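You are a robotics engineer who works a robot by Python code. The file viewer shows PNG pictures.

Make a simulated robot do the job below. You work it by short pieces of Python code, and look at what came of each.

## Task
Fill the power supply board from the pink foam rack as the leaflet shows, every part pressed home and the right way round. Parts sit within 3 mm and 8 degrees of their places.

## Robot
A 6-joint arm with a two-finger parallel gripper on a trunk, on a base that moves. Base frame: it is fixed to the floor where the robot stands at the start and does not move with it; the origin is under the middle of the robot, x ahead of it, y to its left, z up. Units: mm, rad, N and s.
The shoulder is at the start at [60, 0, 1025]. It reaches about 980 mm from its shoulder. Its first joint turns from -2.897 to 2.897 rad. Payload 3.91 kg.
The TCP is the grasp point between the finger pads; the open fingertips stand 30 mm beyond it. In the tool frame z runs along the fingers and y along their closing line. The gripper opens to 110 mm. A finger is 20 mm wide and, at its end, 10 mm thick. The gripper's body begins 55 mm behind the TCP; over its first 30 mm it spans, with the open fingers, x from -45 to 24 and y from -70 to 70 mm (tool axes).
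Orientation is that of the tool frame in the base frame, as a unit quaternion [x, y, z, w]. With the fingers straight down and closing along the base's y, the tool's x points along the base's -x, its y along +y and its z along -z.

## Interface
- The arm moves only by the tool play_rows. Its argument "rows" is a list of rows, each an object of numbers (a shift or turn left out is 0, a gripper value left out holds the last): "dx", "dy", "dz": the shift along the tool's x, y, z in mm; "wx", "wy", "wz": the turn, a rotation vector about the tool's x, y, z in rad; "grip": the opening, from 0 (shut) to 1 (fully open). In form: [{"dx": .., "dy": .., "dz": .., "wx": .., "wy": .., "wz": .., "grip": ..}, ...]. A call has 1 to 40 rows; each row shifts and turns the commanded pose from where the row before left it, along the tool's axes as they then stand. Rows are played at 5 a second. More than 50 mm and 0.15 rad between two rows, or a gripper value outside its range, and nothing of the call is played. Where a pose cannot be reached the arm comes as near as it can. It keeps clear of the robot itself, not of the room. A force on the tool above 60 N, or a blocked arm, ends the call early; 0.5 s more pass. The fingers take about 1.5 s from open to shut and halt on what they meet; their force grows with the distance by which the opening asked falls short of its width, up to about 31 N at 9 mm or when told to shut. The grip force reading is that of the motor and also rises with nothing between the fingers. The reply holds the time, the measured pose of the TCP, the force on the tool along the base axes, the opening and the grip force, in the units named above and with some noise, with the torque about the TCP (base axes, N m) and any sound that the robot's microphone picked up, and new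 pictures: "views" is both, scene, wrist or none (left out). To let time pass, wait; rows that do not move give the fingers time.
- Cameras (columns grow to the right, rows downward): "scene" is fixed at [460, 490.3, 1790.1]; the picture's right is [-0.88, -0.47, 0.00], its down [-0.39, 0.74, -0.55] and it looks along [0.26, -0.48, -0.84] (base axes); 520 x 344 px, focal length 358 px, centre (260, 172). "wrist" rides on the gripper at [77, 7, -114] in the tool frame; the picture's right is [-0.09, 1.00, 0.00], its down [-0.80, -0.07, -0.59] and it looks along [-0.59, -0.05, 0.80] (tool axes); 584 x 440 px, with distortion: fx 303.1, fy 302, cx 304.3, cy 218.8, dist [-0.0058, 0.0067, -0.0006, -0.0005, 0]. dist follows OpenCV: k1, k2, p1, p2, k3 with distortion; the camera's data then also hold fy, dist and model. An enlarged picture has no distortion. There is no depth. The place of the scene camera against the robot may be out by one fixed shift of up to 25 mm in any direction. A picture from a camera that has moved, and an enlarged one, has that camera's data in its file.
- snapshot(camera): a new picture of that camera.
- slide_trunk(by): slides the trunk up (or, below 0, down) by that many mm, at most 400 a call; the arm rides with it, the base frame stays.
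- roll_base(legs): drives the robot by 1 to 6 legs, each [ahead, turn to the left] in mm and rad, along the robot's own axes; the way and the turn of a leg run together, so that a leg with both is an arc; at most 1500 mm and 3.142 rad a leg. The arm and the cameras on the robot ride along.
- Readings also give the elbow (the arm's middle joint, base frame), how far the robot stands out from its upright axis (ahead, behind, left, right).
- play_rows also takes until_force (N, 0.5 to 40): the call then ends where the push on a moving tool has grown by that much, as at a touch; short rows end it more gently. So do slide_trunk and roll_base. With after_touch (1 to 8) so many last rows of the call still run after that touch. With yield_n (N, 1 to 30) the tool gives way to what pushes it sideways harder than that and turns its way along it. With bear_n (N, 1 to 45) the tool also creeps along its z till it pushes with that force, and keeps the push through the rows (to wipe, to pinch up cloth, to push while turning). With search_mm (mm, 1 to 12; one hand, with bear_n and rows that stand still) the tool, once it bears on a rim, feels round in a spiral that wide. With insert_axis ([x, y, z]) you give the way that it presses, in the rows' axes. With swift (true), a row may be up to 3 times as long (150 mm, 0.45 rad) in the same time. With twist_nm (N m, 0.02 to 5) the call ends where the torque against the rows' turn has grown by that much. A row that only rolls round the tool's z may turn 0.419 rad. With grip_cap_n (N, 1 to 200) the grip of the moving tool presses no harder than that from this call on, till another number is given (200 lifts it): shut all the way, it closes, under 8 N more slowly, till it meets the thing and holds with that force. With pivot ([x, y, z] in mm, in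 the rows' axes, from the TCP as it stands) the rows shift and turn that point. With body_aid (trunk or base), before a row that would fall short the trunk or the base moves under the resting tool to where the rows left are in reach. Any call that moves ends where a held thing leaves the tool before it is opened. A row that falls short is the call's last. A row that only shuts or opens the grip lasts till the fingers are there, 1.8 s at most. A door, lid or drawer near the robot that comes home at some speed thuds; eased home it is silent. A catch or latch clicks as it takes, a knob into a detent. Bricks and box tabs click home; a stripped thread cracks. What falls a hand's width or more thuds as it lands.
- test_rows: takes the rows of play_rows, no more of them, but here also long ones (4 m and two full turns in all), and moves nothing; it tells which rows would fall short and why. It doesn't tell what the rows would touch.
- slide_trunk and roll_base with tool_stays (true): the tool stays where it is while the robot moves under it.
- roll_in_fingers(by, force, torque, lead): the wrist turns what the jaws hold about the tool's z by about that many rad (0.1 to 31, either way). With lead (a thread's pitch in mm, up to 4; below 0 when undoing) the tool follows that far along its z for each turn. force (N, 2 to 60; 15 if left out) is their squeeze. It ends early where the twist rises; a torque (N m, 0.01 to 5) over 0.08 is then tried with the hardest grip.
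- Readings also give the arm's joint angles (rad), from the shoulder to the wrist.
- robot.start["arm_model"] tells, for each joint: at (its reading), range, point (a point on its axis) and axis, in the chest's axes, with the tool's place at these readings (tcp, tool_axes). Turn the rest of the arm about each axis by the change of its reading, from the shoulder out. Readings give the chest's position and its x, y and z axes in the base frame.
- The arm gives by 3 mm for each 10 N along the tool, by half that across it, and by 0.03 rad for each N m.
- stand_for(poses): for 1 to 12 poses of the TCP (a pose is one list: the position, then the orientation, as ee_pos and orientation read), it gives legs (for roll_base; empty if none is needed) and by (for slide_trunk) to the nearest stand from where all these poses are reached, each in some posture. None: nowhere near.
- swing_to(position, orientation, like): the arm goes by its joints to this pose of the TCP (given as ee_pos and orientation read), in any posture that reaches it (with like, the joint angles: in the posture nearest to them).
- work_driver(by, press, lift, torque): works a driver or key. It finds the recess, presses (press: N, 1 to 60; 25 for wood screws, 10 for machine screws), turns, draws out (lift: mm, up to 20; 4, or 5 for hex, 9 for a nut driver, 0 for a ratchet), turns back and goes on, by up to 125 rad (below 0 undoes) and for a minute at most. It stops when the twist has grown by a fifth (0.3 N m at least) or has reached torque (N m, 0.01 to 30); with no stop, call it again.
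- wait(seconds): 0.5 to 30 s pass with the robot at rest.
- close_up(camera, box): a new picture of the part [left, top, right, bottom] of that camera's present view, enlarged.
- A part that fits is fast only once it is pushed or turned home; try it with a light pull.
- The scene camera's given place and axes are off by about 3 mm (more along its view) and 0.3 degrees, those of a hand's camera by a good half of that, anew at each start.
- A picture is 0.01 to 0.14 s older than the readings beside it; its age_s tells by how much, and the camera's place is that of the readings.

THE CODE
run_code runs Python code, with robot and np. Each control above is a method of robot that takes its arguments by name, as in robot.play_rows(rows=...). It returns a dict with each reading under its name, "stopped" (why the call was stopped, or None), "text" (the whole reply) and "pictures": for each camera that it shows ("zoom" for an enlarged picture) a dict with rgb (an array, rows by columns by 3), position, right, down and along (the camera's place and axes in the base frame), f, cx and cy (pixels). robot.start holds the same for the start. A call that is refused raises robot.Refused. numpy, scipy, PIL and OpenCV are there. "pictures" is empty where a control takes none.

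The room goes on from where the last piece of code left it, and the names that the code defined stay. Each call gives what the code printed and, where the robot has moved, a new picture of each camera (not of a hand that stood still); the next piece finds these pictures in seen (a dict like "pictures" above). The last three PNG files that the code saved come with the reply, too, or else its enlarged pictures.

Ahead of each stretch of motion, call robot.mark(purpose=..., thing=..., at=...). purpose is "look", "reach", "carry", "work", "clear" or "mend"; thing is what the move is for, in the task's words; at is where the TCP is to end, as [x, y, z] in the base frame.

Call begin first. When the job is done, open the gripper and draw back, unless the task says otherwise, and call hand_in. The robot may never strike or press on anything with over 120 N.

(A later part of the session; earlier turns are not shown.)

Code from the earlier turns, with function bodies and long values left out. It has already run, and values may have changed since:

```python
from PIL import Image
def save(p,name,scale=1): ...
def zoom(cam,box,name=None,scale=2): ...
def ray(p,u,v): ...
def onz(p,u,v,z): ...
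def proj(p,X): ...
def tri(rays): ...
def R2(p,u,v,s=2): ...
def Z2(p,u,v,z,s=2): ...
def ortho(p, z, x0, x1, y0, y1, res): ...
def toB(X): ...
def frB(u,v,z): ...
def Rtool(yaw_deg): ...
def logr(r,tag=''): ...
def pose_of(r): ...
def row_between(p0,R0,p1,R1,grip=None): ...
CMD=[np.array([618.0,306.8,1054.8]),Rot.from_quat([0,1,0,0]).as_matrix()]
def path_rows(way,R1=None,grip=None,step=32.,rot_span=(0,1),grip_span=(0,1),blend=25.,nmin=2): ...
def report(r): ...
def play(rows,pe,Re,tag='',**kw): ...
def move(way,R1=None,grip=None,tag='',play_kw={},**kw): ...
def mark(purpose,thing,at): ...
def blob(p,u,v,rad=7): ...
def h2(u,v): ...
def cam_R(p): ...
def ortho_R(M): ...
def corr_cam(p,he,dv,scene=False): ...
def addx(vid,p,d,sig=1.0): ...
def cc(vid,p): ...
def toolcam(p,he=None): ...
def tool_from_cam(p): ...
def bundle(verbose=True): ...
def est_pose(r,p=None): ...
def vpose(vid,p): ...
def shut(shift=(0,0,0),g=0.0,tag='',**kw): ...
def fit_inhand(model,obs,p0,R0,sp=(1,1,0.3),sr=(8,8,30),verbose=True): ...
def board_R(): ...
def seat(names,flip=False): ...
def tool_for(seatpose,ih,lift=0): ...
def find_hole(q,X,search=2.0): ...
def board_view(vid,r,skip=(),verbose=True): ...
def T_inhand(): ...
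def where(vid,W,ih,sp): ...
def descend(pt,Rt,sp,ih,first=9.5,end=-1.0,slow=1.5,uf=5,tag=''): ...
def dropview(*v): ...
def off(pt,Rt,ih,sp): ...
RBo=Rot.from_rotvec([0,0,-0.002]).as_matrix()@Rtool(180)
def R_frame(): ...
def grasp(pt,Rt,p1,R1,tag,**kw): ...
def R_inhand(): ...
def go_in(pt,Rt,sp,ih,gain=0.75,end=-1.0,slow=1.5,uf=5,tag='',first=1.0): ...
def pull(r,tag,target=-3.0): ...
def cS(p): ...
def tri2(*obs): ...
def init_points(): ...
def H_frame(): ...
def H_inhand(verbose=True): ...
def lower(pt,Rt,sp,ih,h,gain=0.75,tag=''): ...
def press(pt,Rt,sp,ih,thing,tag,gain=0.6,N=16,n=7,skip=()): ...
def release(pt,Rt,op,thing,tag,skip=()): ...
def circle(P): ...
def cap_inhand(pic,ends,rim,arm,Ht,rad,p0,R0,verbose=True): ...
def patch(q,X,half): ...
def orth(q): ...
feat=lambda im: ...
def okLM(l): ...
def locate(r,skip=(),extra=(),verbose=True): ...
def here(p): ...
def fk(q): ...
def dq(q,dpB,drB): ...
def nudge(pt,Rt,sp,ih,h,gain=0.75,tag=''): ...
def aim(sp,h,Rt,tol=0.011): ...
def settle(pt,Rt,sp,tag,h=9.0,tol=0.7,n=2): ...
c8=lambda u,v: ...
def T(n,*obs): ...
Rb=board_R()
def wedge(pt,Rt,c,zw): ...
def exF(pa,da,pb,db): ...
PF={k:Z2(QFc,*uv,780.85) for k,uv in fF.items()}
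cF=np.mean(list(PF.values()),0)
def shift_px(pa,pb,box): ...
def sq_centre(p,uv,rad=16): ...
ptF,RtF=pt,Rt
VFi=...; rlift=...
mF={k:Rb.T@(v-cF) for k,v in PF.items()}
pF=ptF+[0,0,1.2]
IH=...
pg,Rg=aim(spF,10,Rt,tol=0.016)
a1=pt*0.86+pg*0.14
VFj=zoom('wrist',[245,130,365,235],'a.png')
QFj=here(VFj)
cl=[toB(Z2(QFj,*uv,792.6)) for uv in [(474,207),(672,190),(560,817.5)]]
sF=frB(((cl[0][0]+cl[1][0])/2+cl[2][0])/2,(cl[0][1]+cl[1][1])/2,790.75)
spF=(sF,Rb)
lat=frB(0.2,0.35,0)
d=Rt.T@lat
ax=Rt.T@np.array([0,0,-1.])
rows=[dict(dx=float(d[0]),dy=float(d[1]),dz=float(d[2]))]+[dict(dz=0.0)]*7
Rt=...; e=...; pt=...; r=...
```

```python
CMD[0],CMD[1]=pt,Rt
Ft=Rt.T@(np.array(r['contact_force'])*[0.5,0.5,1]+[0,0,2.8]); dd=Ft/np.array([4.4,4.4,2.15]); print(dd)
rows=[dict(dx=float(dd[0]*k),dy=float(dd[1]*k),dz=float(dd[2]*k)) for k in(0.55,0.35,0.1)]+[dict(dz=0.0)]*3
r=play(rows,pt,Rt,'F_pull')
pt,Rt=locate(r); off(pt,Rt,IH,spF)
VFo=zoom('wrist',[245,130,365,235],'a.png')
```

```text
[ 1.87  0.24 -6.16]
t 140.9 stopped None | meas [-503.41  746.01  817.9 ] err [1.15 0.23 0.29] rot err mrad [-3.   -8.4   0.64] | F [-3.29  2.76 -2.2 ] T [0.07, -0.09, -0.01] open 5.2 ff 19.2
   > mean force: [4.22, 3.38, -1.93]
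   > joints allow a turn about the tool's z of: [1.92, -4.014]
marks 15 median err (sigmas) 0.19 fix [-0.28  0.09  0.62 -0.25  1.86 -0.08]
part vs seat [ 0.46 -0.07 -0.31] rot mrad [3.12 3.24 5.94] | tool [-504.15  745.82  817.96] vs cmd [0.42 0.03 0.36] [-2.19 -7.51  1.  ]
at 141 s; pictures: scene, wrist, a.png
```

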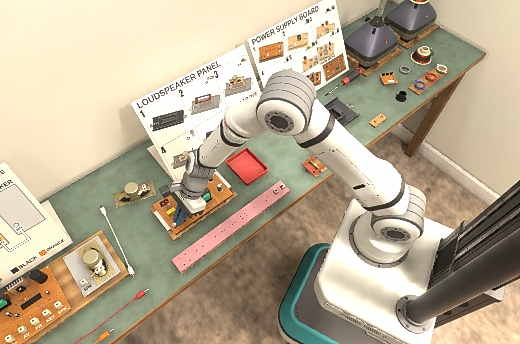

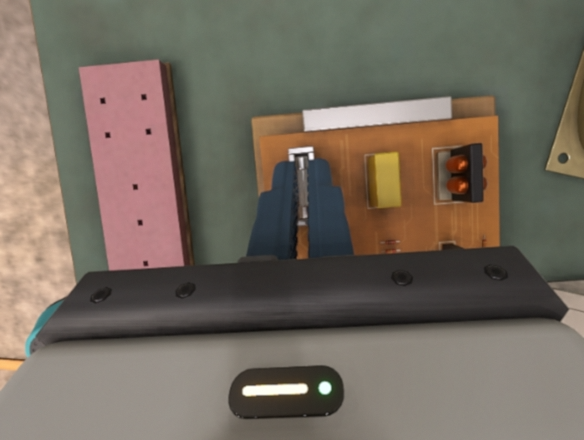

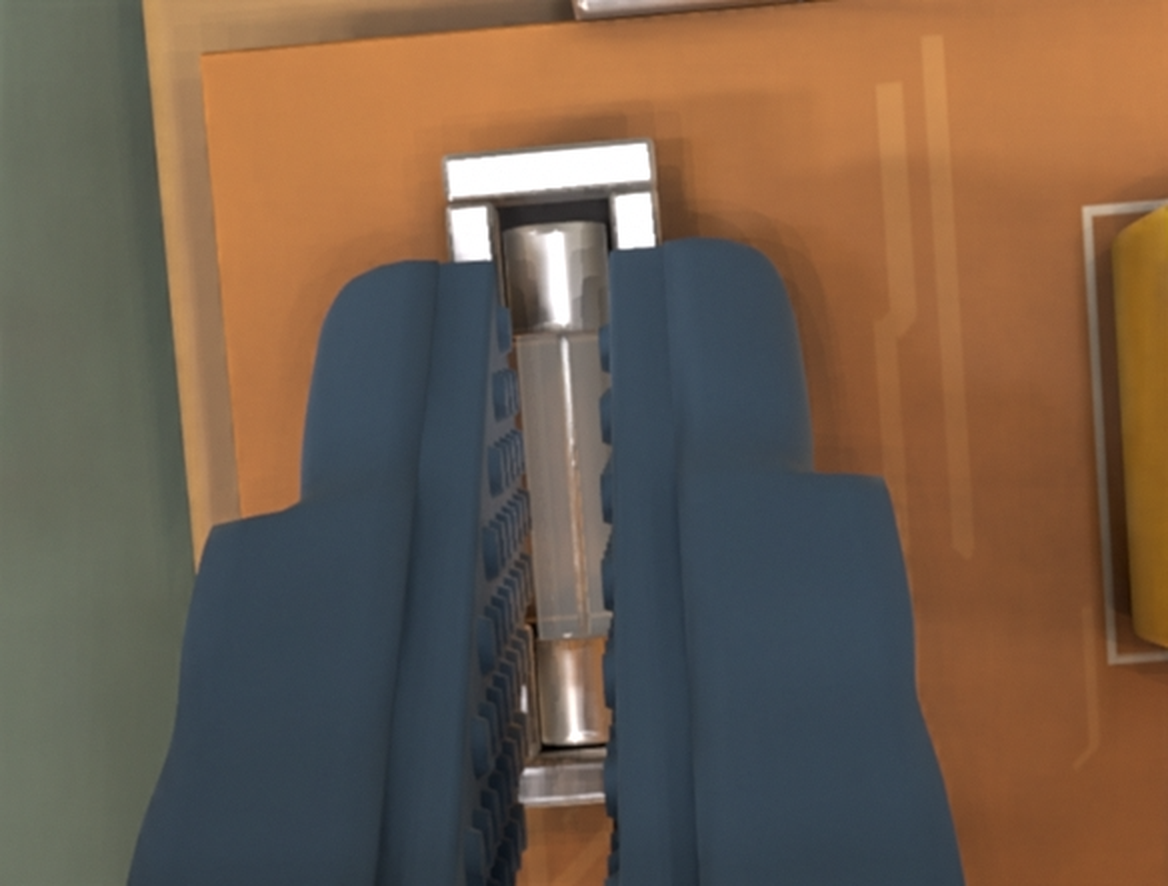

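```python
CMD[0],CMD[1]=pt,Rt
lat=frB(-1.2,0.4,0); d=Rt.T@lat; ax=Rt.T@np.array([0,0,-1.])
rows=[dict(dx=float(d[0]),dy=float(d[1]),dz=float(d[2]))]+[dict(dz=0.0)]*5
r=play(rows,pt+lat,Rt,'F_press2',bear_n=12,insert_axis=[float(a) for a in ax])
pt,Rt=locate(r); off(pt,Rt,IH,spF)
VFp=zoom('wrist',[245,130,365,235],'a.png')
```

```text
t 142.3 stopped None | meas [-504.3   746.08  818.2 ] err [ 1.04 -0.14  0.24] rot err mrad [1.86 5.54 2.97] | F [-1.28 -0.84 11.2 ] T [0.09, -0.06, 0.05] open 5.2 ff 18.7
   > mean force: [0.82, 1.7, 11.77]
   > joints allow a turn about the tool's z of: [1.92, -4.014]
marks 17 median err (sigmas) 0.24 fix [-0.03 -0.54  0.4  -0.11  0.47  1.07]
part vs seat [ 0.52 -0.02 -0.93] rot mrad [4.87 8.26 6.27] | tool [-503.95  745.83  817.3 ] vs cmd [ 1.39 -0.39 -0.67] [1.74 5.03 0.33]
at 142 s; pictures: scene, wrist, a.png
```

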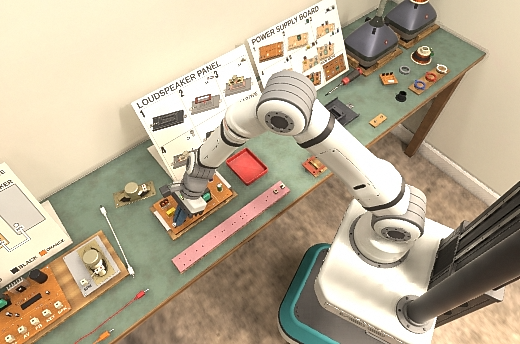

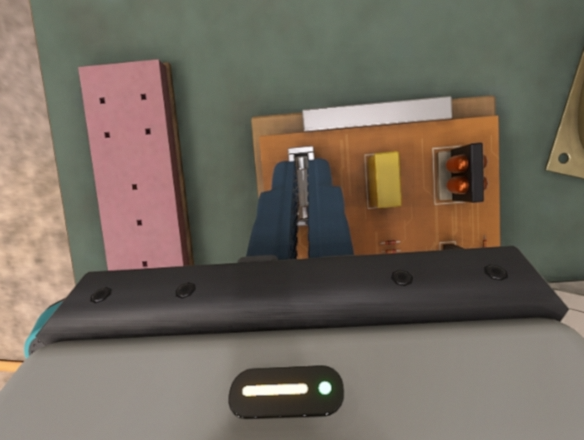

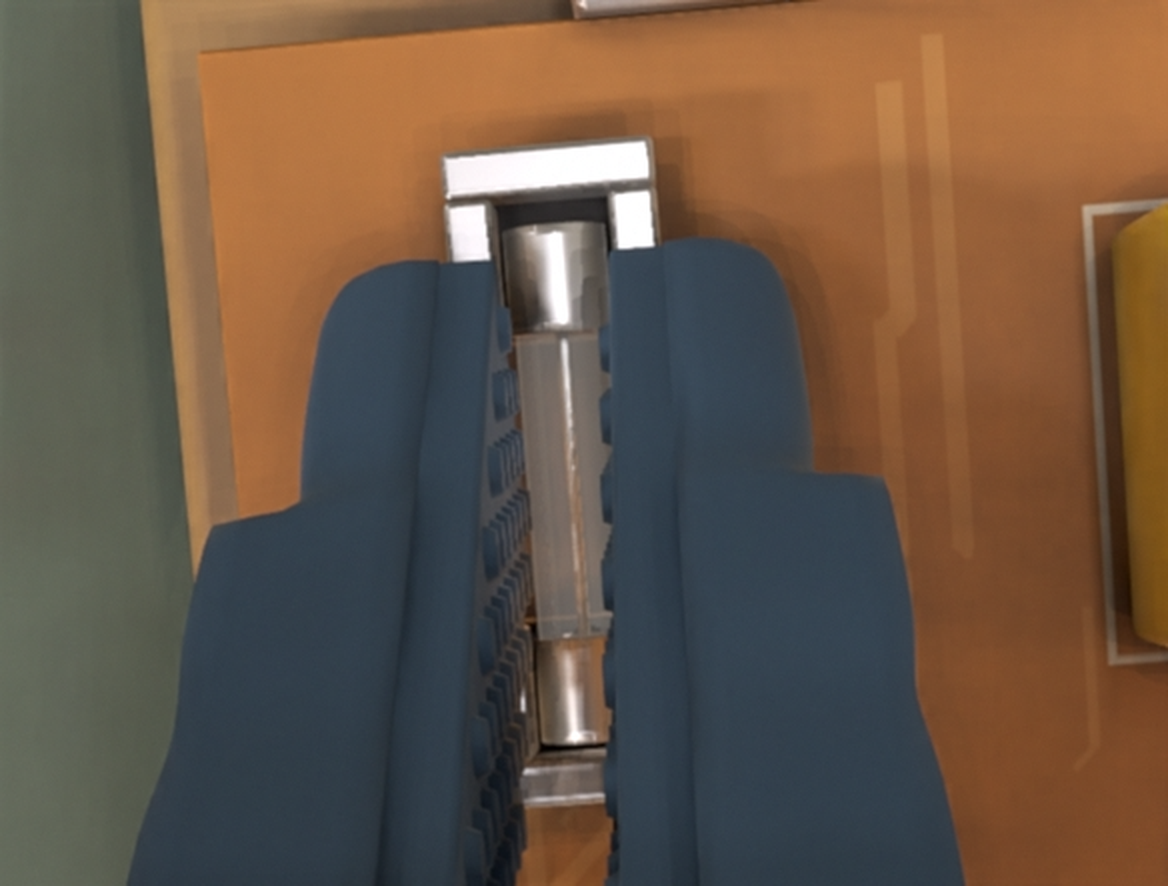

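```python
CMD[0],CMD[1]=pt,Rt
mark('clear','fuse',frB(-370,630,960))
d=Rt.T@np.array([0,0,4.4])
rows=[dict(dx=float(d[0]*k),dy=float(d[1]*k),dz=float(d[2]*k)) for k in(0.6,0.4)]+[dict(grip=22/110)]
r=play(rows,pt,Rt,'F_open')
pt,Rt=locate(r); CMD[0],CMD[1]=pt,Rt; print(toB(pt))
VFq=zoom('wrist',[245,130,365,235],'a.png')
r=move([np.r_[pt[:2],905],frB(-370,630,960)],RBo,grip=1.0,tag='away',step=28,rot_span=(0.35,1),grip_span=(0.4,1),blend=35)
FB=zoom('scene',[150,165,240,240],'b.png')
FA=zoom('scene',[120,120,320,290],'c.png')
```

```text
t 143.4 stopped None | meas [-503.76  745.55  816.5 ] err [ 0.19 -0.28 -0.8 ] rot err mrad [-2.55 -5.93 -0.69] | F [-0.69 -0.17  0.2 ] T [0.04, 0.03, -0.03] open 22.2 ff 0.1
   > joints allow a turn about the tool's z of: [1.92, -4.014]
marks 13 median err (sigmas) 0.18 fix [-0.63  0.45 -0.51  0.47  2.86  1.11]
[-503.37  745.2   816.14]
t 146.3 stopped None | meas [-370.51  631.81  962.5 ] err [-0.51  1.81  2.5 ] rot err mrad [-4.97  3.35 -1.  ] | F [-0.01 -0.76  0.  ] T [-0.01, 0.01, -0.01] open 109.8 ff 0.1
   > joints allow a turn about the tool's z of: [0.698, -5.236]
at 146 s; pictures: scene, wrist, a.png, b.png, c.png
```

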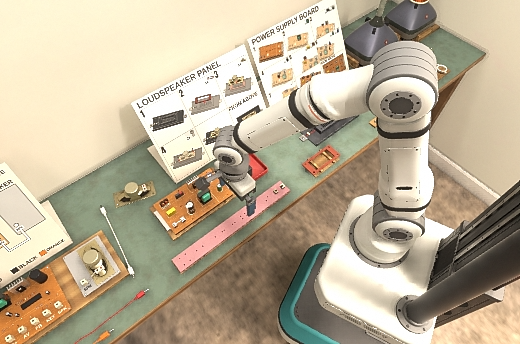

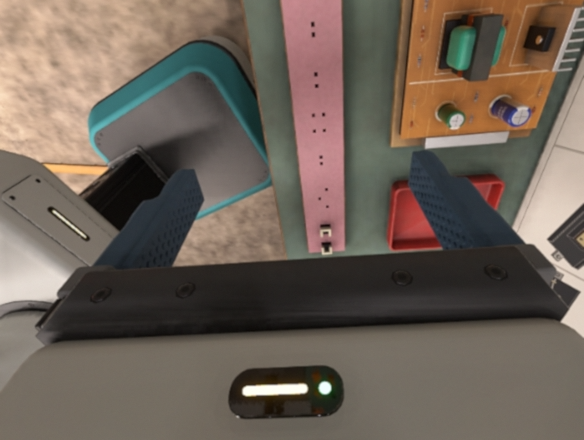

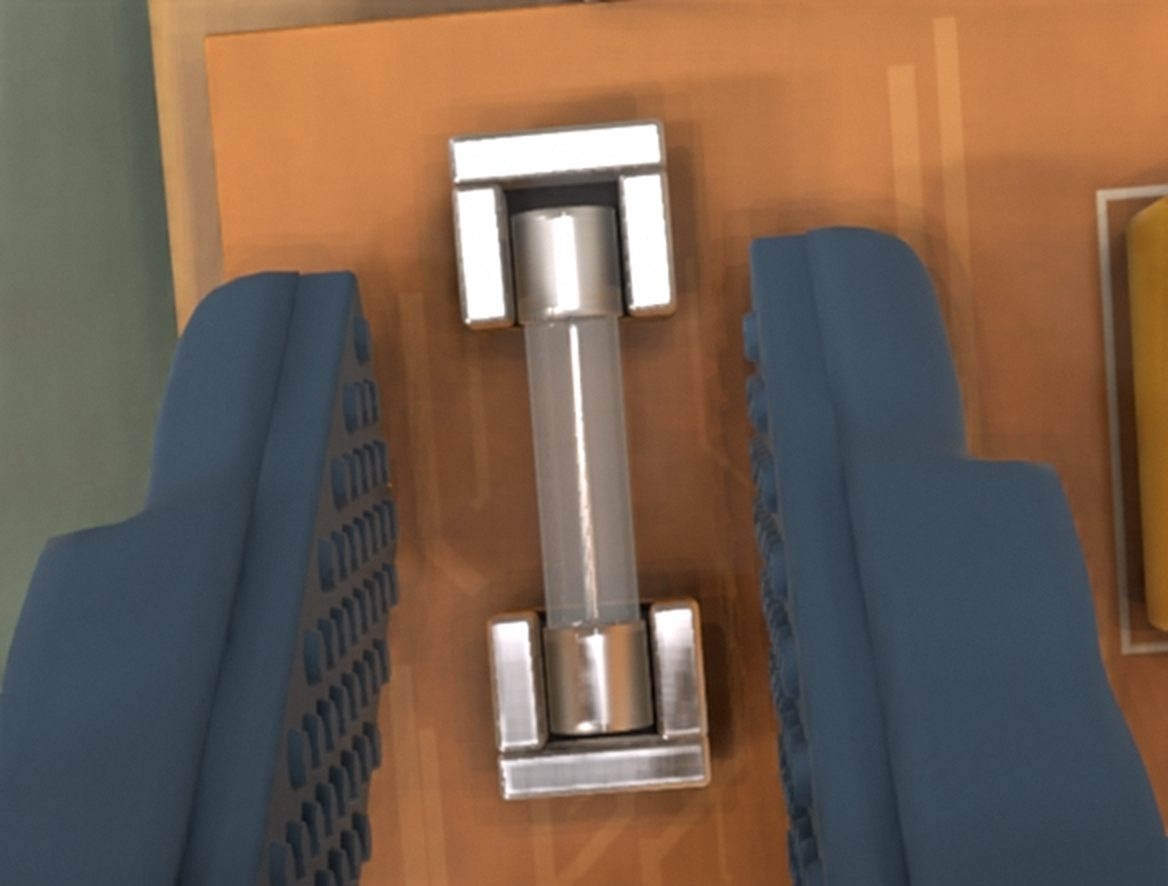

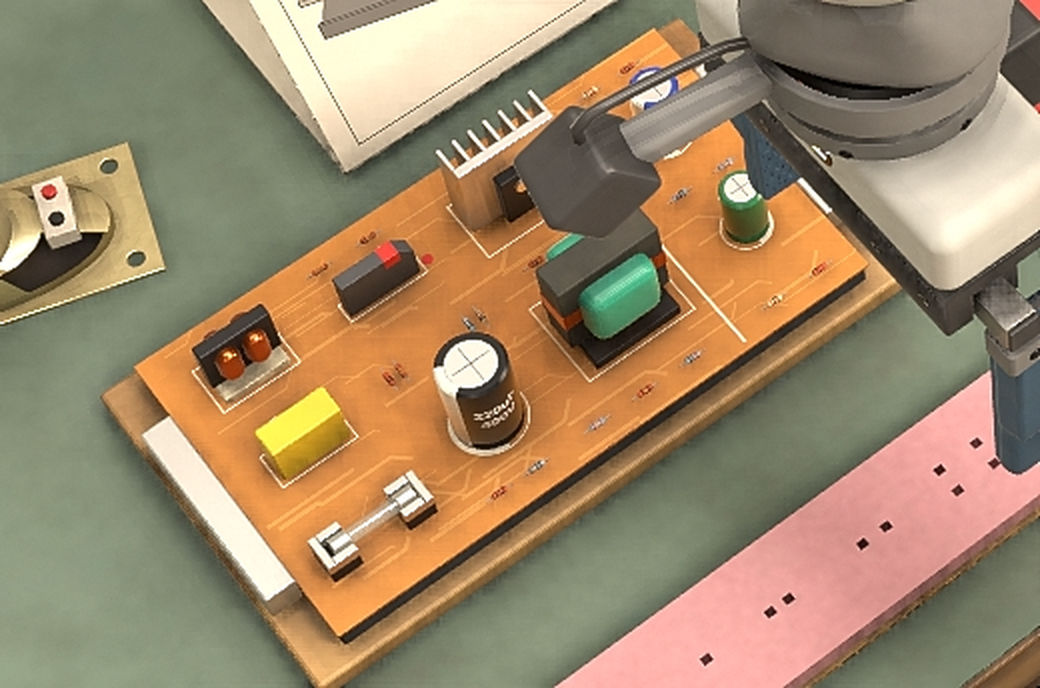

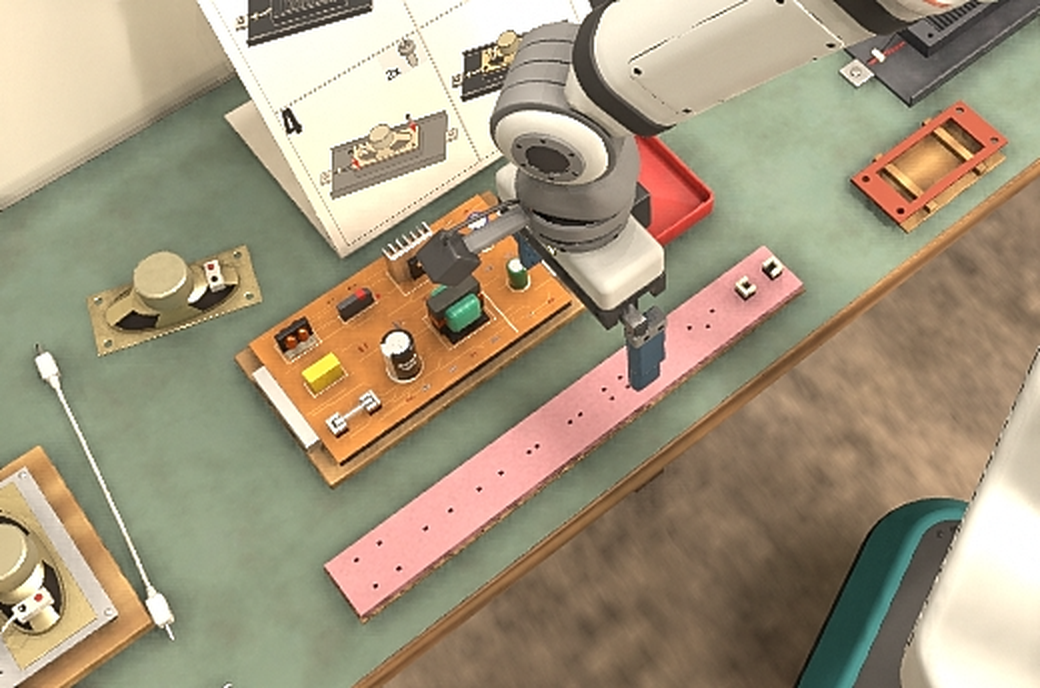

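```python
zoom('wrist',[420,0,584,150],'a.png')
def stack(box,name,n=4):
    ims=[np.asarray(zoom('scene',box)['rgb']).astype(float) for _ in range(n)]
    Image.fromarray(np.mean(ims,0).astype('uint8')).resize((1040,688),Image.LANCZOS).save(name)
stack([314,22,350,58],'b.png'); stack([318,52,350,82],'c.png')
```

```text
at 146 s; pictures: a.png, b.png, c.png
```

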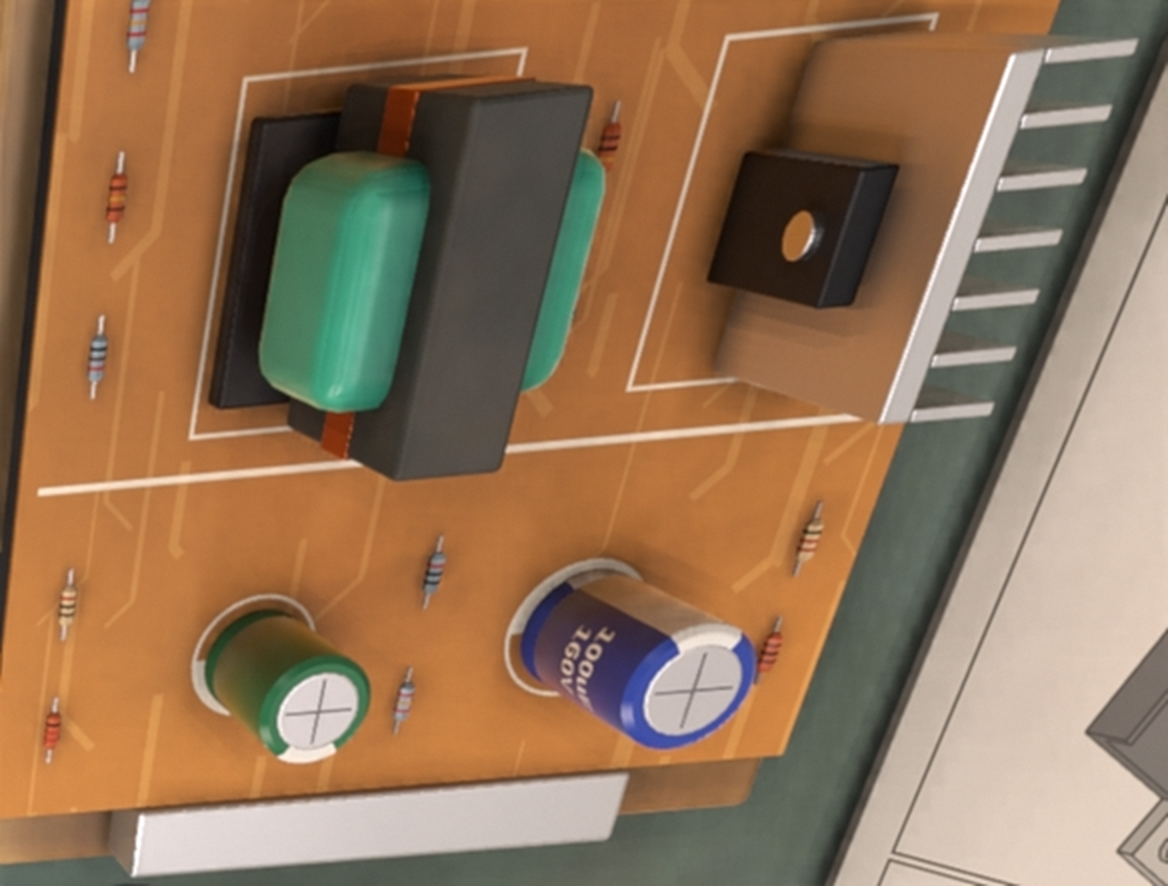

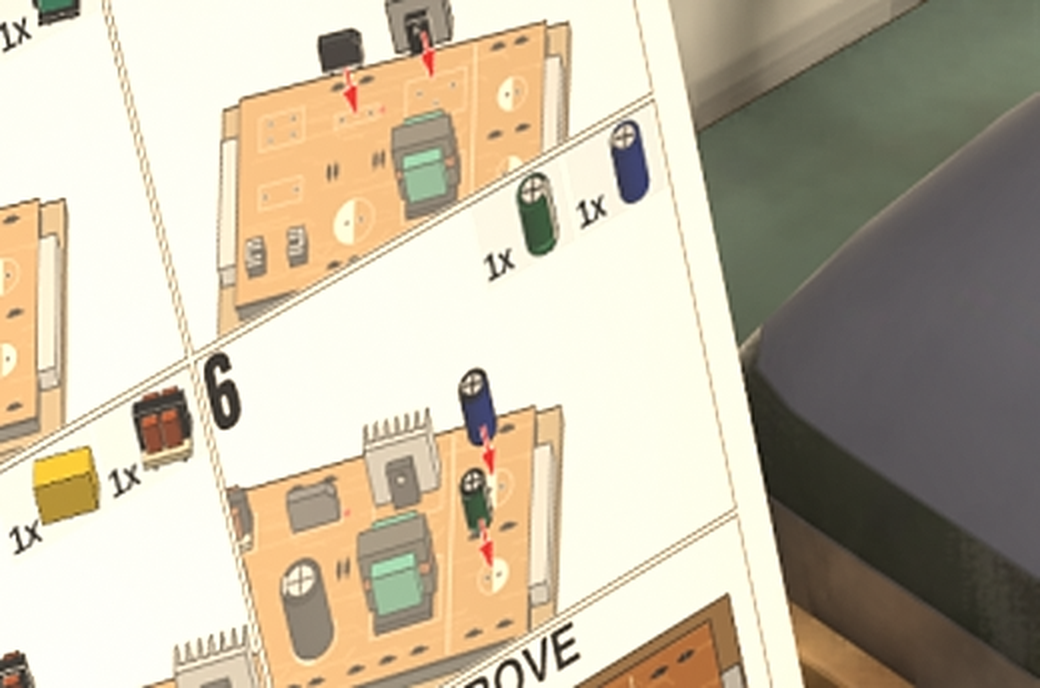

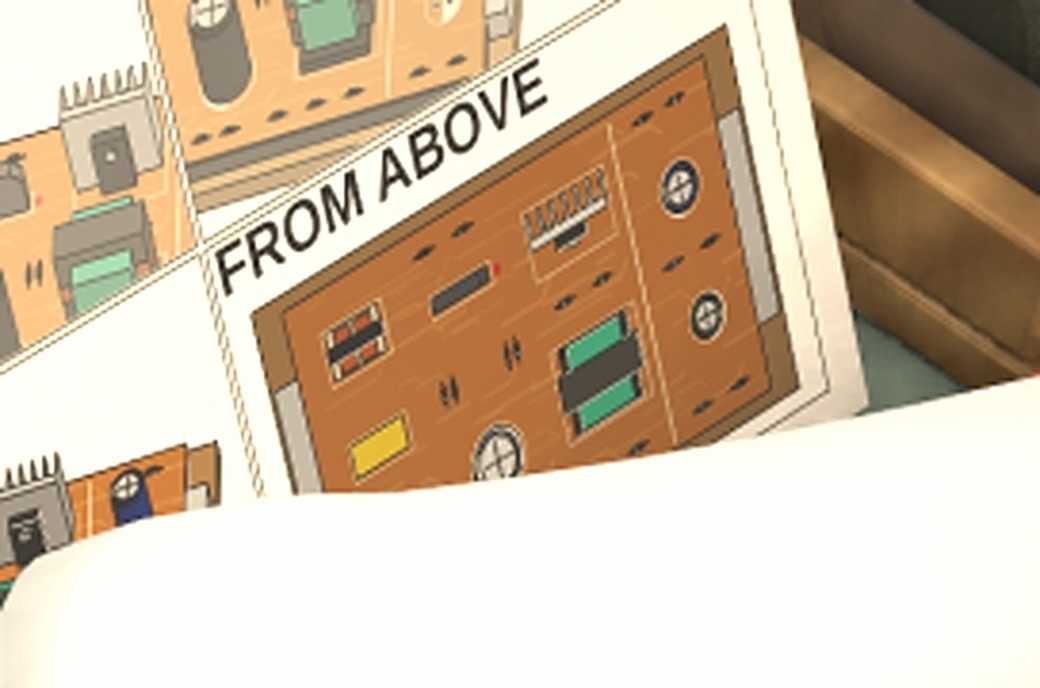

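Request:
hand_in()

```text
Handed in.
```

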